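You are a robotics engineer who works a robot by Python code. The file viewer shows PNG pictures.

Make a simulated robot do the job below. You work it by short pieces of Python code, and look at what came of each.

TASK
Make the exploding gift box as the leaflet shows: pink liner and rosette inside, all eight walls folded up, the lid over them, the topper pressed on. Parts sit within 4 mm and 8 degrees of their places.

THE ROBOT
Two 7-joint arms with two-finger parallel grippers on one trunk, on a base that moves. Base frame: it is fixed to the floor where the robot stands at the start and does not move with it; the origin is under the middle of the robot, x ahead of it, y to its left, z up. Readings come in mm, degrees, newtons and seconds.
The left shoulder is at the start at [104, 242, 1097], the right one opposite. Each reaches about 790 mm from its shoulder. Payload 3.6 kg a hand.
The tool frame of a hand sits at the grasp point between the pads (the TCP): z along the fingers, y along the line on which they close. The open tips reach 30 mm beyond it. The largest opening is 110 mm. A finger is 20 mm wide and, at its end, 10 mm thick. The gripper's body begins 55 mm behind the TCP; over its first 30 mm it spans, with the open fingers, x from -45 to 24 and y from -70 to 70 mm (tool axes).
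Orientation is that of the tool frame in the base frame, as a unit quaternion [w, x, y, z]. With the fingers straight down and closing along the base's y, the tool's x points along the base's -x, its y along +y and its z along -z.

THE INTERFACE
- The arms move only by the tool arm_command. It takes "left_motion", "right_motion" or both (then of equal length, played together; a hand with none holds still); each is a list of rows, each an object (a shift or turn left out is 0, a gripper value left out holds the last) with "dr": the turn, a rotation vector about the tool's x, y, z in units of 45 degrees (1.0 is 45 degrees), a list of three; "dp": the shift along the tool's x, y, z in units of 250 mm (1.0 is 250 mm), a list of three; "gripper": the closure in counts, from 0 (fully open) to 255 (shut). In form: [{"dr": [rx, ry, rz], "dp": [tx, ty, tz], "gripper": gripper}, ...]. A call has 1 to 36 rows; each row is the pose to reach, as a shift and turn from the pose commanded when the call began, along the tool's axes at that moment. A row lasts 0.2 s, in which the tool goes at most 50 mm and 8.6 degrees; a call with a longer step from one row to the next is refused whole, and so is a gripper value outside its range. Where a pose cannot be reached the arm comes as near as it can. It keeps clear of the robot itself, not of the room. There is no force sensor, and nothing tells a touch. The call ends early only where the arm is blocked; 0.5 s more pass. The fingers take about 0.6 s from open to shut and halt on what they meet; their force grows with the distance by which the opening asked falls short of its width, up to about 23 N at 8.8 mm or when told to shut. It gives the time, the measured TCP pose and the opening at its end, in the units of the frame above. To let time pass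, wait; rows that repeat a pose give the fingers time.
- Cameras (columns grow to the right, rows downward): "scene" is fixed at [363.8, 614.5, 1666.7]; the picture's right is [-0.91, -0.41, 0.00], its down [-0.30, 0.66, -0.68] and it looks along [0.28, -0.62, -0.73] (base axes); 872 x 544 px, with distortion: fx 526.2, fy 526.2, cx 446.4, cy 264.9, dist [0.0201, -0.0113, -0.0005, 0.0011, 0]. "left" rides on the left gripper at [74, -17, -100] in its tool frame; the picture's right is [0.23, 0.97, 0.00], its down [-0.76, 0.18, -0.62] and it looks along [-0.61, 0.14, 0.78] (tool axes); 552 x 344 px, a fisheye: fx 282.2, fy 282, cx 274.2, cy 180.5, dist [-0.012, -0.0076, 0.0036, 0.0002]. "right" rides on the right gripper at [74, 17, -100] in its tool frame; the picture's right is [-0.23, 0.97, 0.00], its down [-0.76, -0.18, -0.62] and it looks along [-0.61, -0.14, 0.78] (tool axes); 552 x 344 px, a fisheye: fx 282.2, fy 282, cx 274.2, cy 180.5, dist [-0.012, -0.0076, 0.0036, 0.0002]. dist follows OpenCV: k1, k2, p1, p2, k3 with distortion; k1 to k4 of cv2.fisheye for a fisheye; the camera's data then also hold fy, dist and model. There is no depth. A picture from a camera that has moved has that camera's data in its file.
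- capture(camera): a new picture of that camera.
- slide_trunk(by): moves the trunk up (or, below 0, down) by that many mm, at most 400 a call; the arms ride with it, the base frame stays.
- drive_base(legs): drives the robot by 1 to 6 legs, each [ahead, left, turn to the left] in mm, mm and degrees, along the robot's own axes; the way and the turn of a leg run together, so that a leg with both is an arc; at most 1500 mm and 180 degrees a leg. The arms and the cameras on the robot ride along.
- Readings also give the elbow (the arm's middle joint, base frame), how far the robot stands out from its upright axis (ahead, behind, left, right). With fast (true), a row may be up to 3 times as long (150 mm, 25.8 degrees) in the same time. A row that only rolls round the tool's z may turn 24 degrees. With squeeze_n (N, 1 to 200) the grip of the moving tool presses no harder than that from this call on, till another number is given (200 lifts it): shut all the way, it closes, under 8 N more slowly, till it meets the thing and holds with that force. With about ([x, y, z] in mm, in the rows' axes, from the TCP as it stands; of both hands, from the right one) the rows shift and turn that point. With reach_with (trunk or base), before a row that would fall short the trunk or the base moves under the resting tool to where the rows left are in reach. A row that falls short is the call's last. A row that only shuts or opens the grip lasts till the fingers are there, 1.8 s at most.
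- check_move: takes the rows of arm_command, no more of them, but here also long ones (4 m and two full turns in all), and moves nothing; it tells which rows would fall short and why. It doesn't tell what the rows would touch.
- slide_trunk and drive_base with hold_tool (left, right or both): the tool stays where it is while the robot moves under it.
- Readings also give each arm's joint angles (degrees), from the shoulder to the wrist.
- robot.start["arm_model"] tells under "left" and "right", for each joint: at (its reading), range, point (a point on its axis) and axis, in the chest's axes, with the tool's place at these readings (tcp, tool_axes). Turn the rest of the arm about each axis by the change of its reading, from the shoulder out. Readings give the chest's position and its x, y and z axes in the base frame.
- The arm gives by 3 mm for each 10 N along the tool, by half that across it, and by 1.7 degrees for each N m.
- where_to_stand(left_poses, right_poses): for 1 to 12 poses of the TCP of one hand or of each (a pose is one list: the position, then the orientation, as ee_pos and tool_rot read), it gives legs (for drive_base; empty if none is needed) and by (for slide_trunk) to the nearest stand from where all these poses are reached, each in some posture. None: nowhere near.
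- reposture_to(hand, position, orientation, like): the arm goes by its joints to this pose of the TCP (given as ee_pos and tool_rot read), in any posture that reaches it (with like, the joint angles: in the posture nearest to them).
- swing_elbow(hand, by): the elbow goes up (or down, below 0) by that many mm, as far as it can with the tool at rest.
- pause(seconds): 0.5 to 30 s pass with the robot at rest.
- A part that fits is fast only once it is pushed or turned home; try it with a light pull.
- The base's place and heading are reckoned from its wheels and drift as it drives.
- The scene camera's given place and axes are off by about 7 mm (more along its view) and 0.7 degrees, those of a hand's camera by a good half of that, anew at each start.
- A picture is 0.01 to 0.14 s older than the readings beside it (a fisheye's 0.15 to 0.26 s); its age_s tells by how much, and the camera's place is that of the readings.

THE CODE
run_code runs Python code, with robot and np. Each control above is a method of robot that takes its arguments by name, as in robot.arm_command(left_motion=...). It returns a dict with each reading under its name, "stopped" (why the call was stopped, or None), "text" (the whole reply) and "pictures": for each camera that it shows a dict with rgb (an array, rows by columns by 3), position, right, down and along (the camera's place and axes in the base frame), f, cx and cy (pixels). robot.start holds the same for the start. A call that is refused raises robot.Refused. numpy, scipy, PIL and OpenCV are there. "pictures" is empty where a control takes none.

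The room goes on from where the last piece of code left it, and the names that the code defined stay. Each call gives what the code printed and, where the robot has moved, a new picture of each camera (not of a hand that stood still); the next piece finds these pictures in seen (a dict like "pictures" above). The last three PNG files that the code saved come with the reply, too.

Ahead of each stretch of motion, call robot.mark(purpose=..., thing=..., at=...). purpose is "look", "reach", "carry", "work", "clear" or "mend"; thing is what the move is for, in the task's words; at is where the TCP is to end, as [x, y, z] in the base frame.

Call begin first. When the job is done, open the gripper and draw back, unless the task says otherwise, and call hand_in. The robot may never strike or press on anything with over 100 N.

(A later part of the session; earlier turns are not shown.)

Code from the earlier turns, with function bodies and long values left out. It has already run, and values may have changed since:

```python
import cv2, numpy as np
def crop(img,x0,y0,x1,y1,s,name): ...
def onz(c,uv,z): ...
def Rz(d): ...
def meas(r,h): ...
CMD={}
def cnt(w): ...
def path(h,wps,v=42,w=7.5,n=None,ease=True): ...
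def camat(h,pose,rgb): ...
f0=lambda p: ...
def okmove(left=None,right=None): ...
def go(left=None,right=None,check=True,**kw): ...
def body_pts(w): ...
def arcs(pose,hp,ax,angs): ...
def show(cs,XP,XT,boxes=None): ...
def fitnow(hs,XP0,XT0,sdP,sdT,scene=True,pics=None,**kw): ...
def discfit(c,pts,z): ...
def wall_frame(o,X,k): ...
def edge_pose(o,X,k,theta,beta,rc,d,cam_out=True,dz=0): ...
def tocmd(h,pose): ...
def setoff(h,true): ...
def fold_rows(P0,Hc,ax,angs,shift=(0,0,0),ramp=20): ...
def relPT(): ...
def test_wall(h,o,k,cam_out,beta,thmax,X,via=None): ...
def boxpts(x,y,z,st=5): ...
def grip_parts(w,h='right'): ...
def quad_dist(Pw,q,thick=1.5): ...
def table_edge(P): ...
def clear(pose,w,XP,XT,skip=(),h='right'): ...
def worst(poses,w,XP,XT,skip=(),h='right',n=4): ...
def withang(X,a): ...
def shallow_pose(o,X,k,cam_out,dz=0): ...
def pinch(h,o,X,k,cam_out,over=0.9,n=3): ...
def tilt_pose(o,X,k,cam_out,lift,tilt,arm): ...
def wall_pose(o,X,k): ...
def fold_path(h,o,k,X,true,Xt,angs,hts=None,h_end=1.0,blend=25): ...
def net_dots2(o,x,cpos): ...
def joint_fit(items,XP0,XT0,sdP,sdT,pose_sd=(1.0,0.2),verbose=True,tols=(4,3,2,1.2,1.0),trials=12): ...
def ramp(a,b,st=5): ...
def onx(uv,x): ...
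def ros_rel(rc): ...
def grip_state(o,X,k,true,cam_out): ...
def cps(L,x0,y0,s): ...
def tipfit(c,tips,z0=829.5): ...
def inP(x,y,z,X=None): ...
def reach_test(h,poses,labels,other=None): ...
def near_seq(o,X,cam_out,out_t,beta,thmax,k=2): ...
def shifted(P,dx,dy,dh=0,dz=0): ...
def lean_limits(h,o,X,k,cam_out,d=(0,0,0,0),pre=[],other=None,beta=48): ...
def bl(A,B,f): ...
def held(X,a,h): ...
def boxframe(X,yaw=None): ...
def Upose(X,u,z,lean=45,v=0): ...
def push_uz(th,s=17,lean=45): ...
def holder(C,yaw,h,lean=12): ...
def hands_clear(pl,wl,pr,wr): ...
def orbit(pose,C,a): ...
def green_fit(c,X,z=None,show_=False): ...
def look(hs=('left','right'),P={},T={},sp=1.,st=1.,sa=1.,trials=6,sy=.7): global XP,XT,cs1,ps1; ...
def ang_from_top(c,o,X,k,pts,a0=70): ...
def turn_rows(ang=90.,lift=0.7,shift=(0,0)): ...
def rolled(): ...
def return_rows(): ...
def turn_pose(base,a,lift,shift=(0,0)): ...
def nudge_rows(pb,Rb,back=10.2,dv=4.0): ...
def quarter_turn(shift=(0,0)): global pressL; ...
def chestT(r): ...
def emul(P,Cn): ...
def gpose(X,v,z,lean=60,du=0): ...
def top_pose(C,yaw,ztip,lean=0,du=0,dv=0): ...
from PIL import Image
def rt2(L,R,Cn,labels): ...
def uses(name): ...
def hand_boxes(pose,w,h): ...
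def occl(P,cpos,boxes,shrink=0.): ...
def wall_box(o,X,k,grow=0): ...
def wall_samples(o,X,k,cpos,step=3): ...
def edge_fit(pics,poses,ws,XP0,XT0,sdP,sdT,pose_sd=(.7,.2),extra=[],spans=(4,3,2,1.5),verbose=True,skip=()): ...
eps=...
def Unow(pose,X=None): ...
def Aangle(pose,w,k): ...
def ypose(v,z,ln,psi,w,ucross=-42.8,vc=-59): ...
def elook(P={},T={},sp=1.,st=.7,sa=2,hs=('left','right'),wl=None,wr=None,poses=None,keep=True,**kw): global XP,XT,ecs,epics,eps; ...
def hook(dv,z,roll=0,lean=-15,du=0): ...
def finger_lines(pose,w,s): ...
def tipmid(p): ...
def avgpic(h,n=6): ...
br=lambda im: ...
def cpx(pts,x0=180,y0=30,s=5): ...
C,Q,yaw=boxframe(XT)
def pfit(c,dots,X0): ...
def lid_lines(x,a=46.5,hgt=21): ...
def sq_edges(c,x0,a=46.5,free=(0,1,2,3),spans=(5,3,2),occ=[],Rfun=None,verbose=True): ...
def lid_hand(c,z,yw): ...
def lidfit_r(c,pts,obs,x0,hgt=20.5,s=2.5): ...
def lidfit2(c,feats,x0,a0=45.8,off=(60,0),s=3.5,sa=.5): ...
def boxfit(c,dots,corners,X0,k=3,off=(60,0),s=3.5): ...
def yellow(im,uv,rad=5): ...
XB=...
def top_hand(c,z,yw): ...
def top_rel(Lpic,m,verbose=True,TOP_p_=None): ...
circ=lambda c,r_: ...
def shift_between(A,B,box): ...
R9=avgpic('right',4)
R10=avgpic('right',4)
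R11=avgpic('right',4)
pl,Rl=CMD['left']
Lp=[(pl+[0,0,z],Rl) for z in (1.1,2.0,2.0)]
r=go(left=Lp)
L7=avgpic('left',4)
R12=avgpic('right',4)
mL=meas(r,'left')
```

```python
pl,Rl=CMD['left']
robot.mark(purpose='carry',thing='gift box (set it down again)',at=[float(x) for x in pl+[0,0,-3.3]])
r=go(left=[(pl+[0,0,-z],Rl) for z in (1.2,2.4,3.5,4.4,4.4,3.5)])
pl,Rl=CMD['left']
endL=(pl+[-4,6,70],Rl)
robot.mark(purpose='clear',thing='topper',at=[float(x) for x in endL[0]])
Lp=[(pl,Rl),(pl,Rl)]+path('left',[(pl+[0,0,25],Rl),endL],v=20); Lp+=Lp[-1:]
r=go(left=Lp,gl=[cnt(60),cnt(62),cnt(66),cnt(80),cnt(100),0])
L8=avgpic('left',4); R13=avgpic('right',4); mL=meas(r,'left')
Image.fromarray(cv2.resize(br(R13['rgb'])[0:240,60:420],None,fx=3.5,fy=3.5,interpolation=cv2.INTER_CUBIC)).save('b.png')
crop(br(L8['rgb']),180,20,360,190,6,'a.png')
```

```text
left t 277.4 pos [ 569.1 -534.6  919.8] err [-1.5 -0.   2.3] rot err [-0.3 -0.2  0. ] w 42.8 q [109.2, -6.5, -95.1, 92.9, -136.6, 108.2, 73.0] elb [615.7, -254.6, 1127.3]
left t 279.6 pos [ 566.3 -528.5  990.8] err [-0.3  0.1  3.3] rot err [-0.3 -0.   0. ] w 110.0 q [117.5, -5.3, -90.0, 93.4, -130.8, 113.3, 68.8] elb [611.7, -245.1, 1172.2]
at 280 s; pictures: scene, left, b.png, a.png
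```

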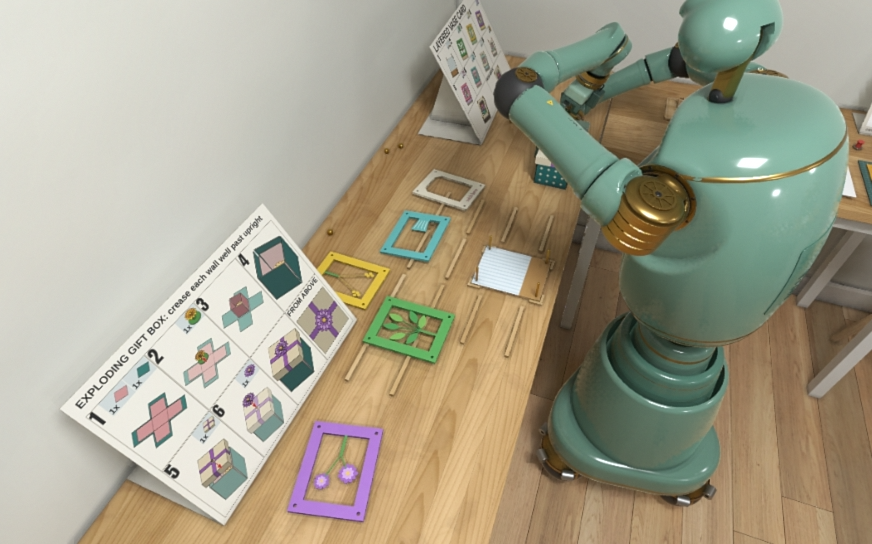

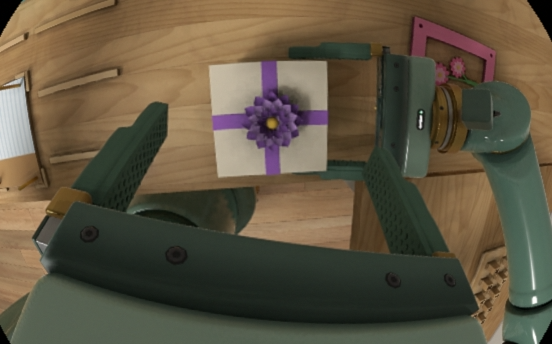

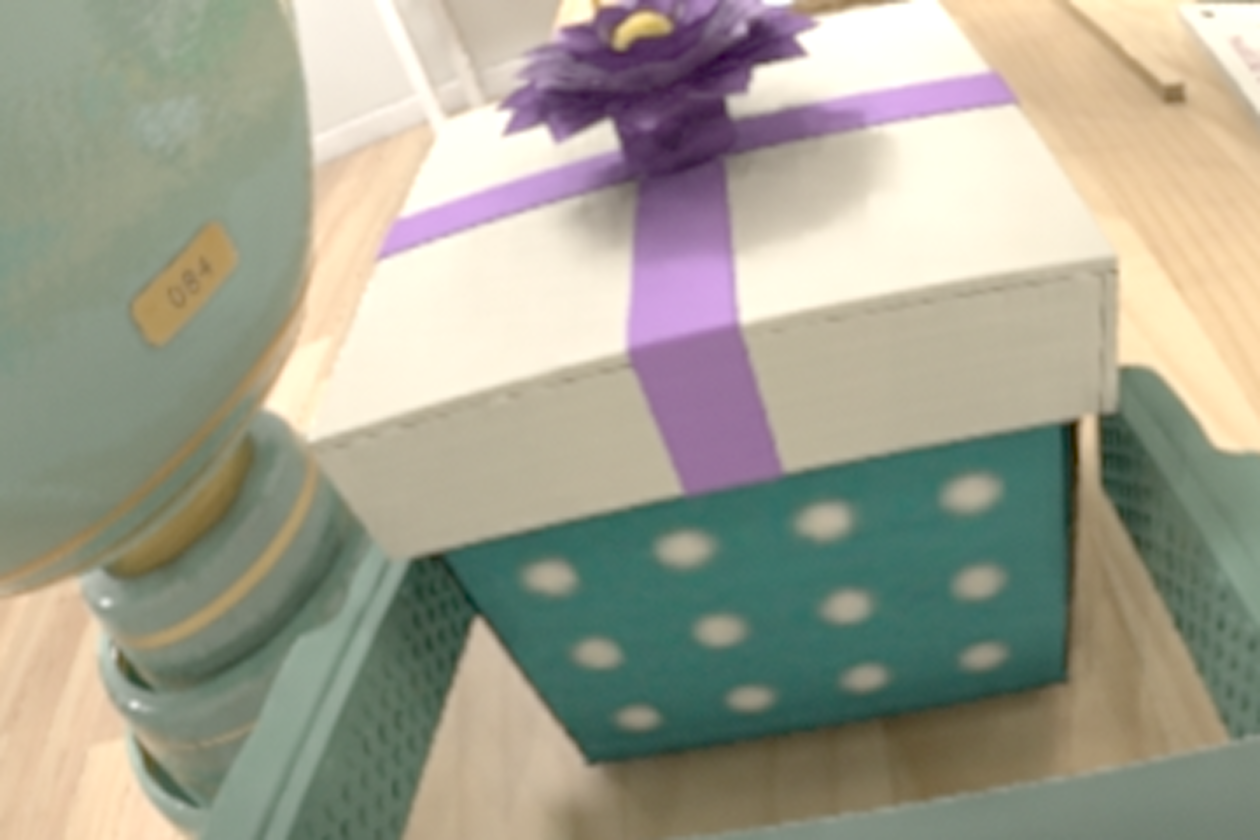

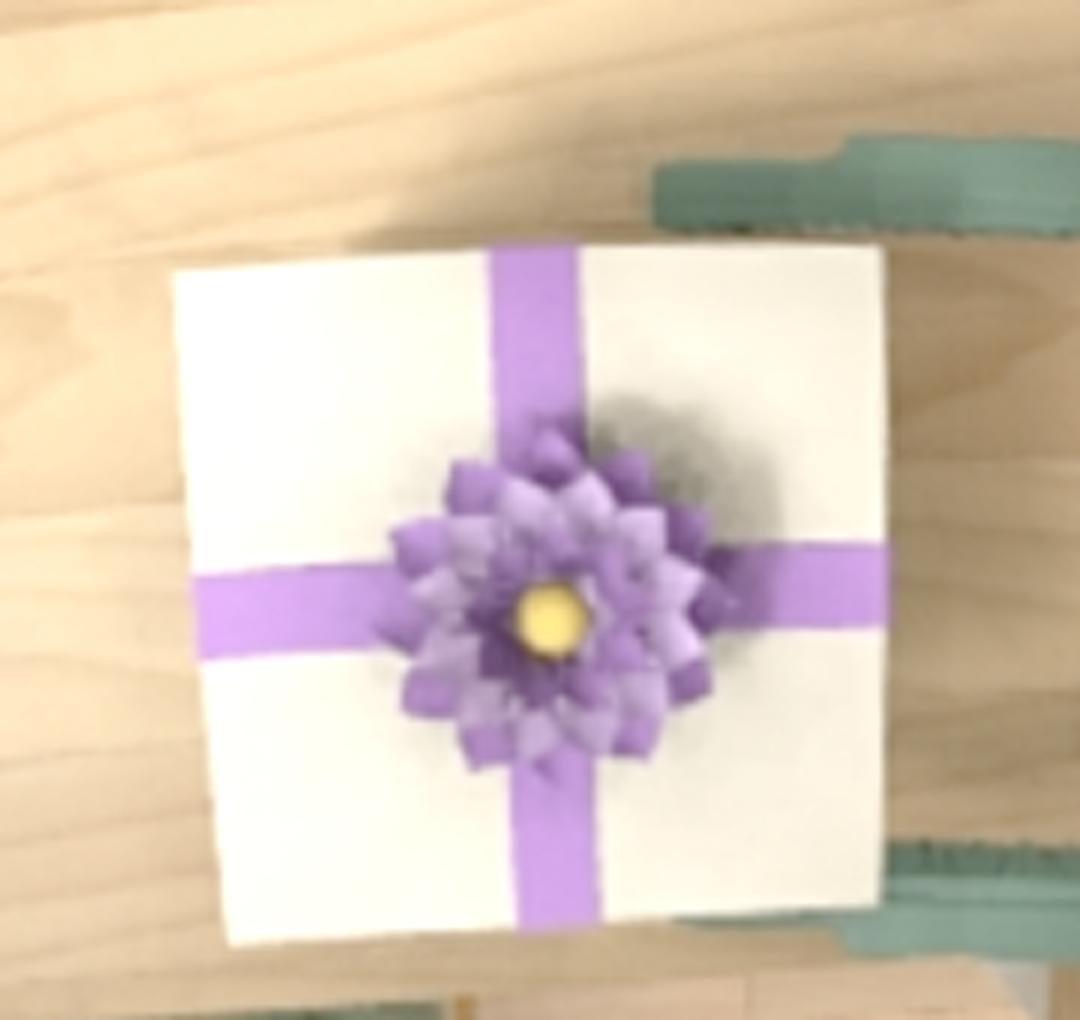

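```python
pr,Rr=CMD['right']
endR=(pr-Rr[:,2]*95+[0,0,35],Rr)
robot.mark(purpose='clear',thing='gift box',at=[float(x) for x in endR[0]])
Rp=path('right',[(pr-Rr[:,2]*40,Rr),endR],v=22); Rp+=Rp[-1:]
r=go(right=Rp,gr=0)
R14=avgpic('right',4); L9=avgpic('left',4); mL=meas(r,'left')
c9=camat('left',(mL[0]+np.array([0.3,1.,1.5]),mL[1]),L9['rgb'])
x9=sq_edges(c9,[573.5,-534,886,4,0,0],a=45.9,spans=(7,4,2),free=range(6))
bud=onz(c9,yellow(L9['rgb'],(271.7,123),6)[None],x9[2]+21)[0]; print('topper rel lid',(Rz(-x9[3])@(bud-x9[:3])).round(1))
cr=camat('right',eps['right'],R13['rgb'].astype(np.uint8))
XB=boxfit(cr,[(550,578),(684,549),(824,521),(971,493),(597,653),(720,631),(846,607),(978,582),(637,718),(750,699),(864,678),(982,656)],[(588,765),(1066,682)],XB)
feats=[('-a,-a,-h',(396,562)),('-a,-a,0',(308,441)),('a,-a,-h',(1116,411)),('a,-a,0',(1118,254)),('a,a,0',(936,1)),('-a,a,0',(445,120)),('b,-a,0',(739,324)),('-b,-a,0',(629,349)),('-b,-a,-h',(684,497)),('b,-a,-h',(784,475)),('a,-b,0',(1019,101)),('a,b,0',(995,72)),('-a,-b,0',(379,260)),('-a,b,0',(396,220))]
xl=lidfit2(cr,feats,np.array([0,0,85,0,0,0.]),a0=45.9,sa=.3)
print('lid rel box',(xl[:3]-Q.T@(XB[:3]-C)).round(2),'yaw',round(yaw+xl[5]-XB[5],2))
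s0=robot.start['pictures']['scene']['rgb']; s1=avgpic('scene',4)['rgb'].astype(np.uint8)
Image.fromarray(cv2.resize(np.concatenate([s0[:,40:660],s1[:,40:660]],1),None,fx=1.5,fy=1.5,interpolation=cv2.INTER_CUBIC)).save('a.png')
Image.fromarray(cv2.resize(br(R14['rgb']),None,fx=2.5,fy=2.5,interpolation=cv2.INTER_CUBIC)).save('b.png')
```

```text
right t 281.7 pos [ 583.7 -678.   904.9] err [ 1.2  0.9 -2.4] rot err [ 0.1  0.2 -0.2] w 109.6 q [99.0, 49.7, -112.9, 69.6, -40.8, 104.7, -148.1] elb [332.5, -833.1, 1075.9]
lid [ 574.87 -534.31  885.12    3.64    0.14   -0.15] n [44 44 44 44] med 0.22
topper rel lid [ 0.1  0.8 21. ]
[56 57 58 59 52 53 54 55 48 49 50 51] [ 573.58 -534.5   802.55    4.1    89.33] 0.72
[-0.22 -0.03 84.41  0.15 -0.46 -0.16 45.86 22.48  5.95] [-1.1  0.1 -1.3  0.5 -0.3  1.3  0.6  0.2 -0.2 -1.8  0.7  0.2  0.3 -0.8
 -0.6 -0.   1.8 -1.4  0.6 -0.5 -1.3  1.5 -0.5  0.6  0.3  0.1  0.8  0.4
 -0.1 -0.  -0.2  0.3 -0.9 -0.3 -0.1  0.8 -0.1]
lid rel box [ 0.1   0.85 83.84] yaw -0.39
at 282 s; pictures: scene, right, a.png, b.png
```

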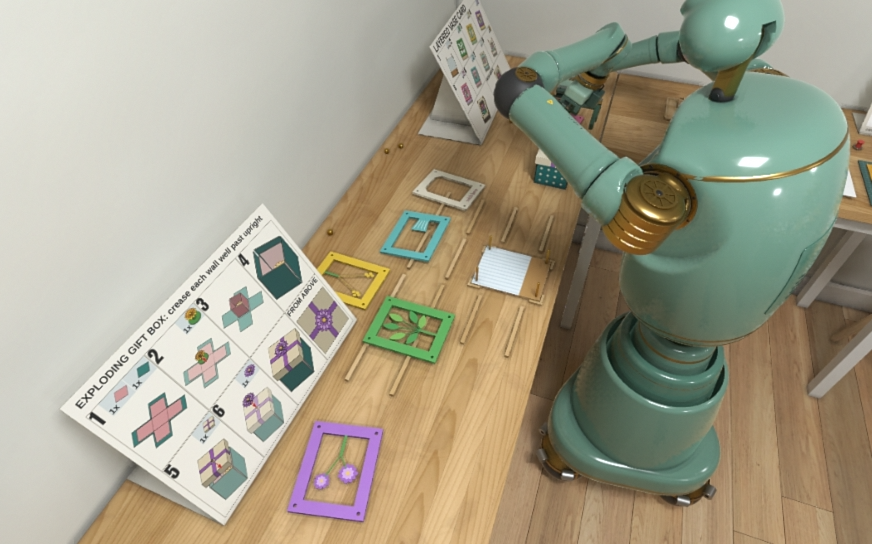

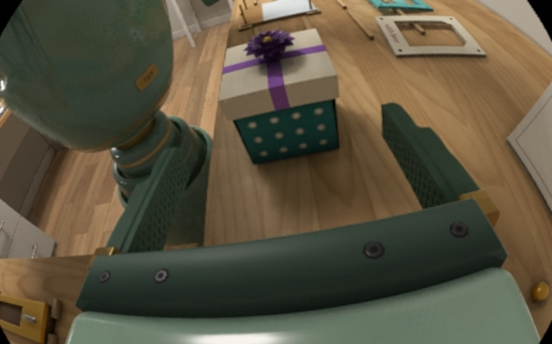

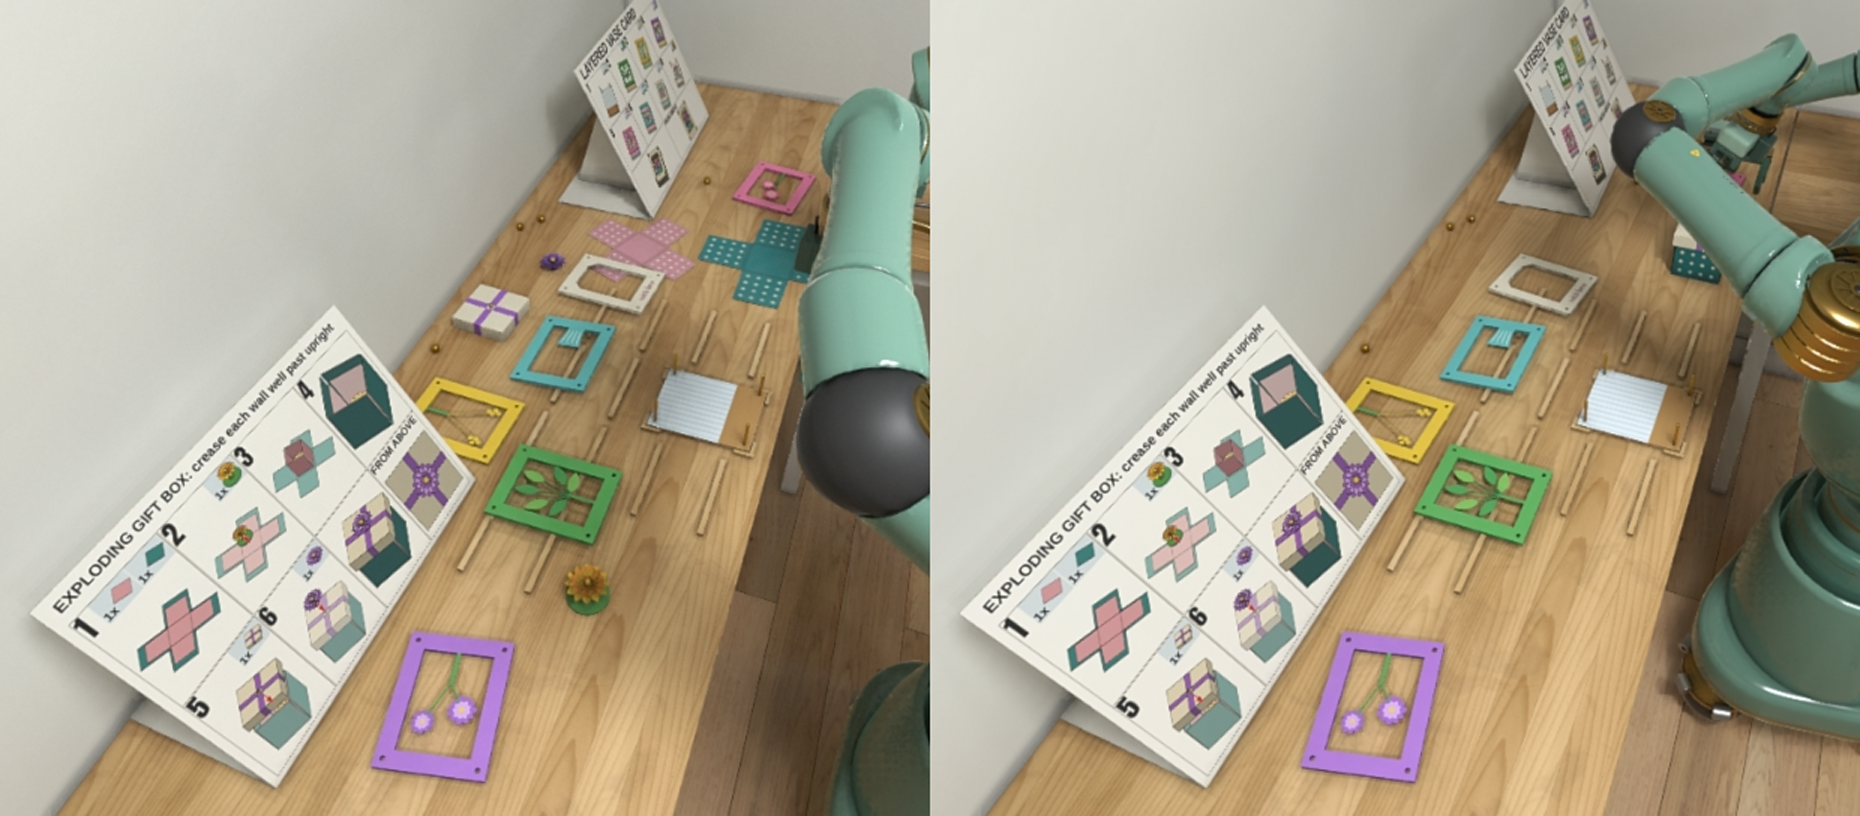

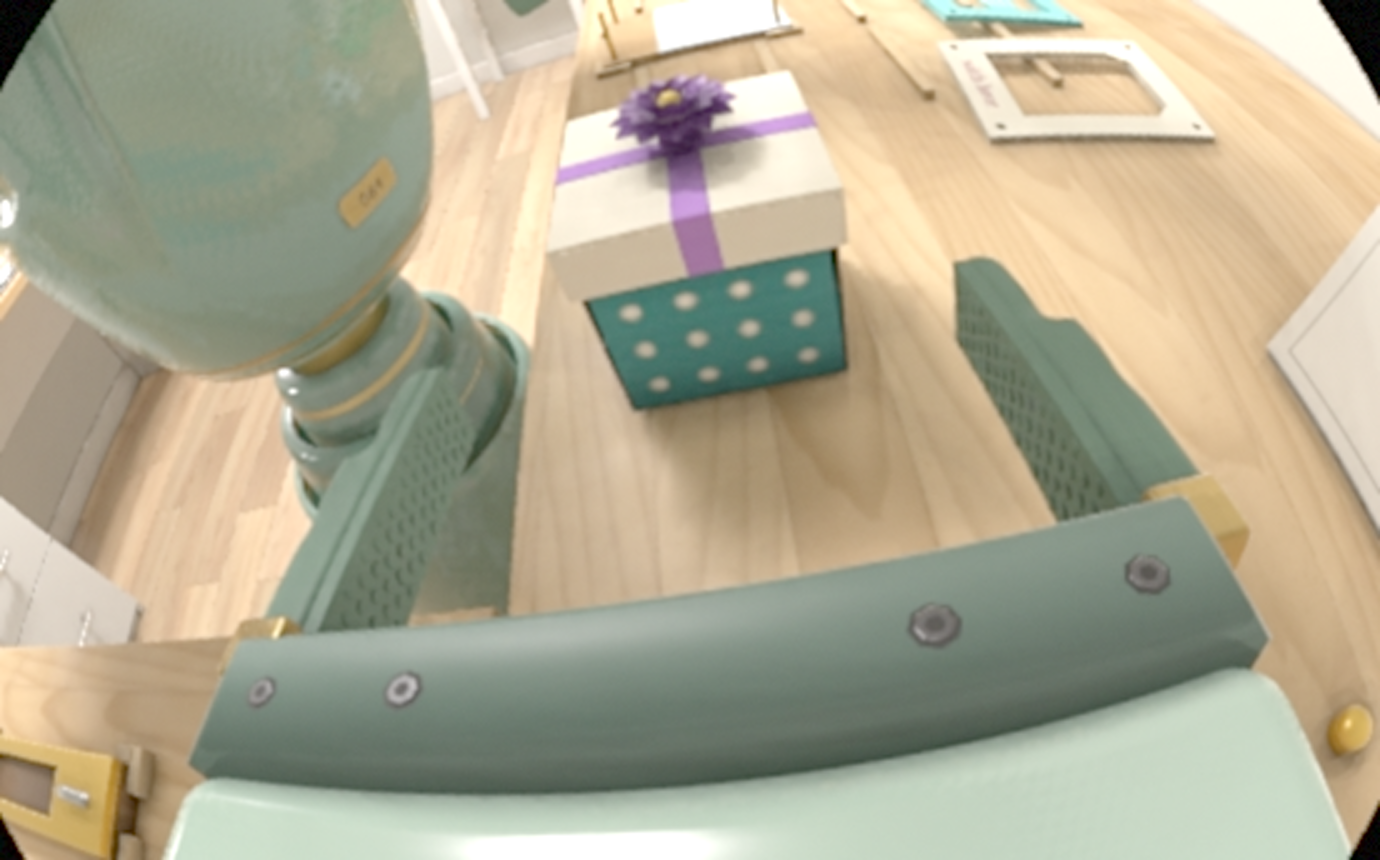

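Request:
hand_in()

```text
Handed in.
```

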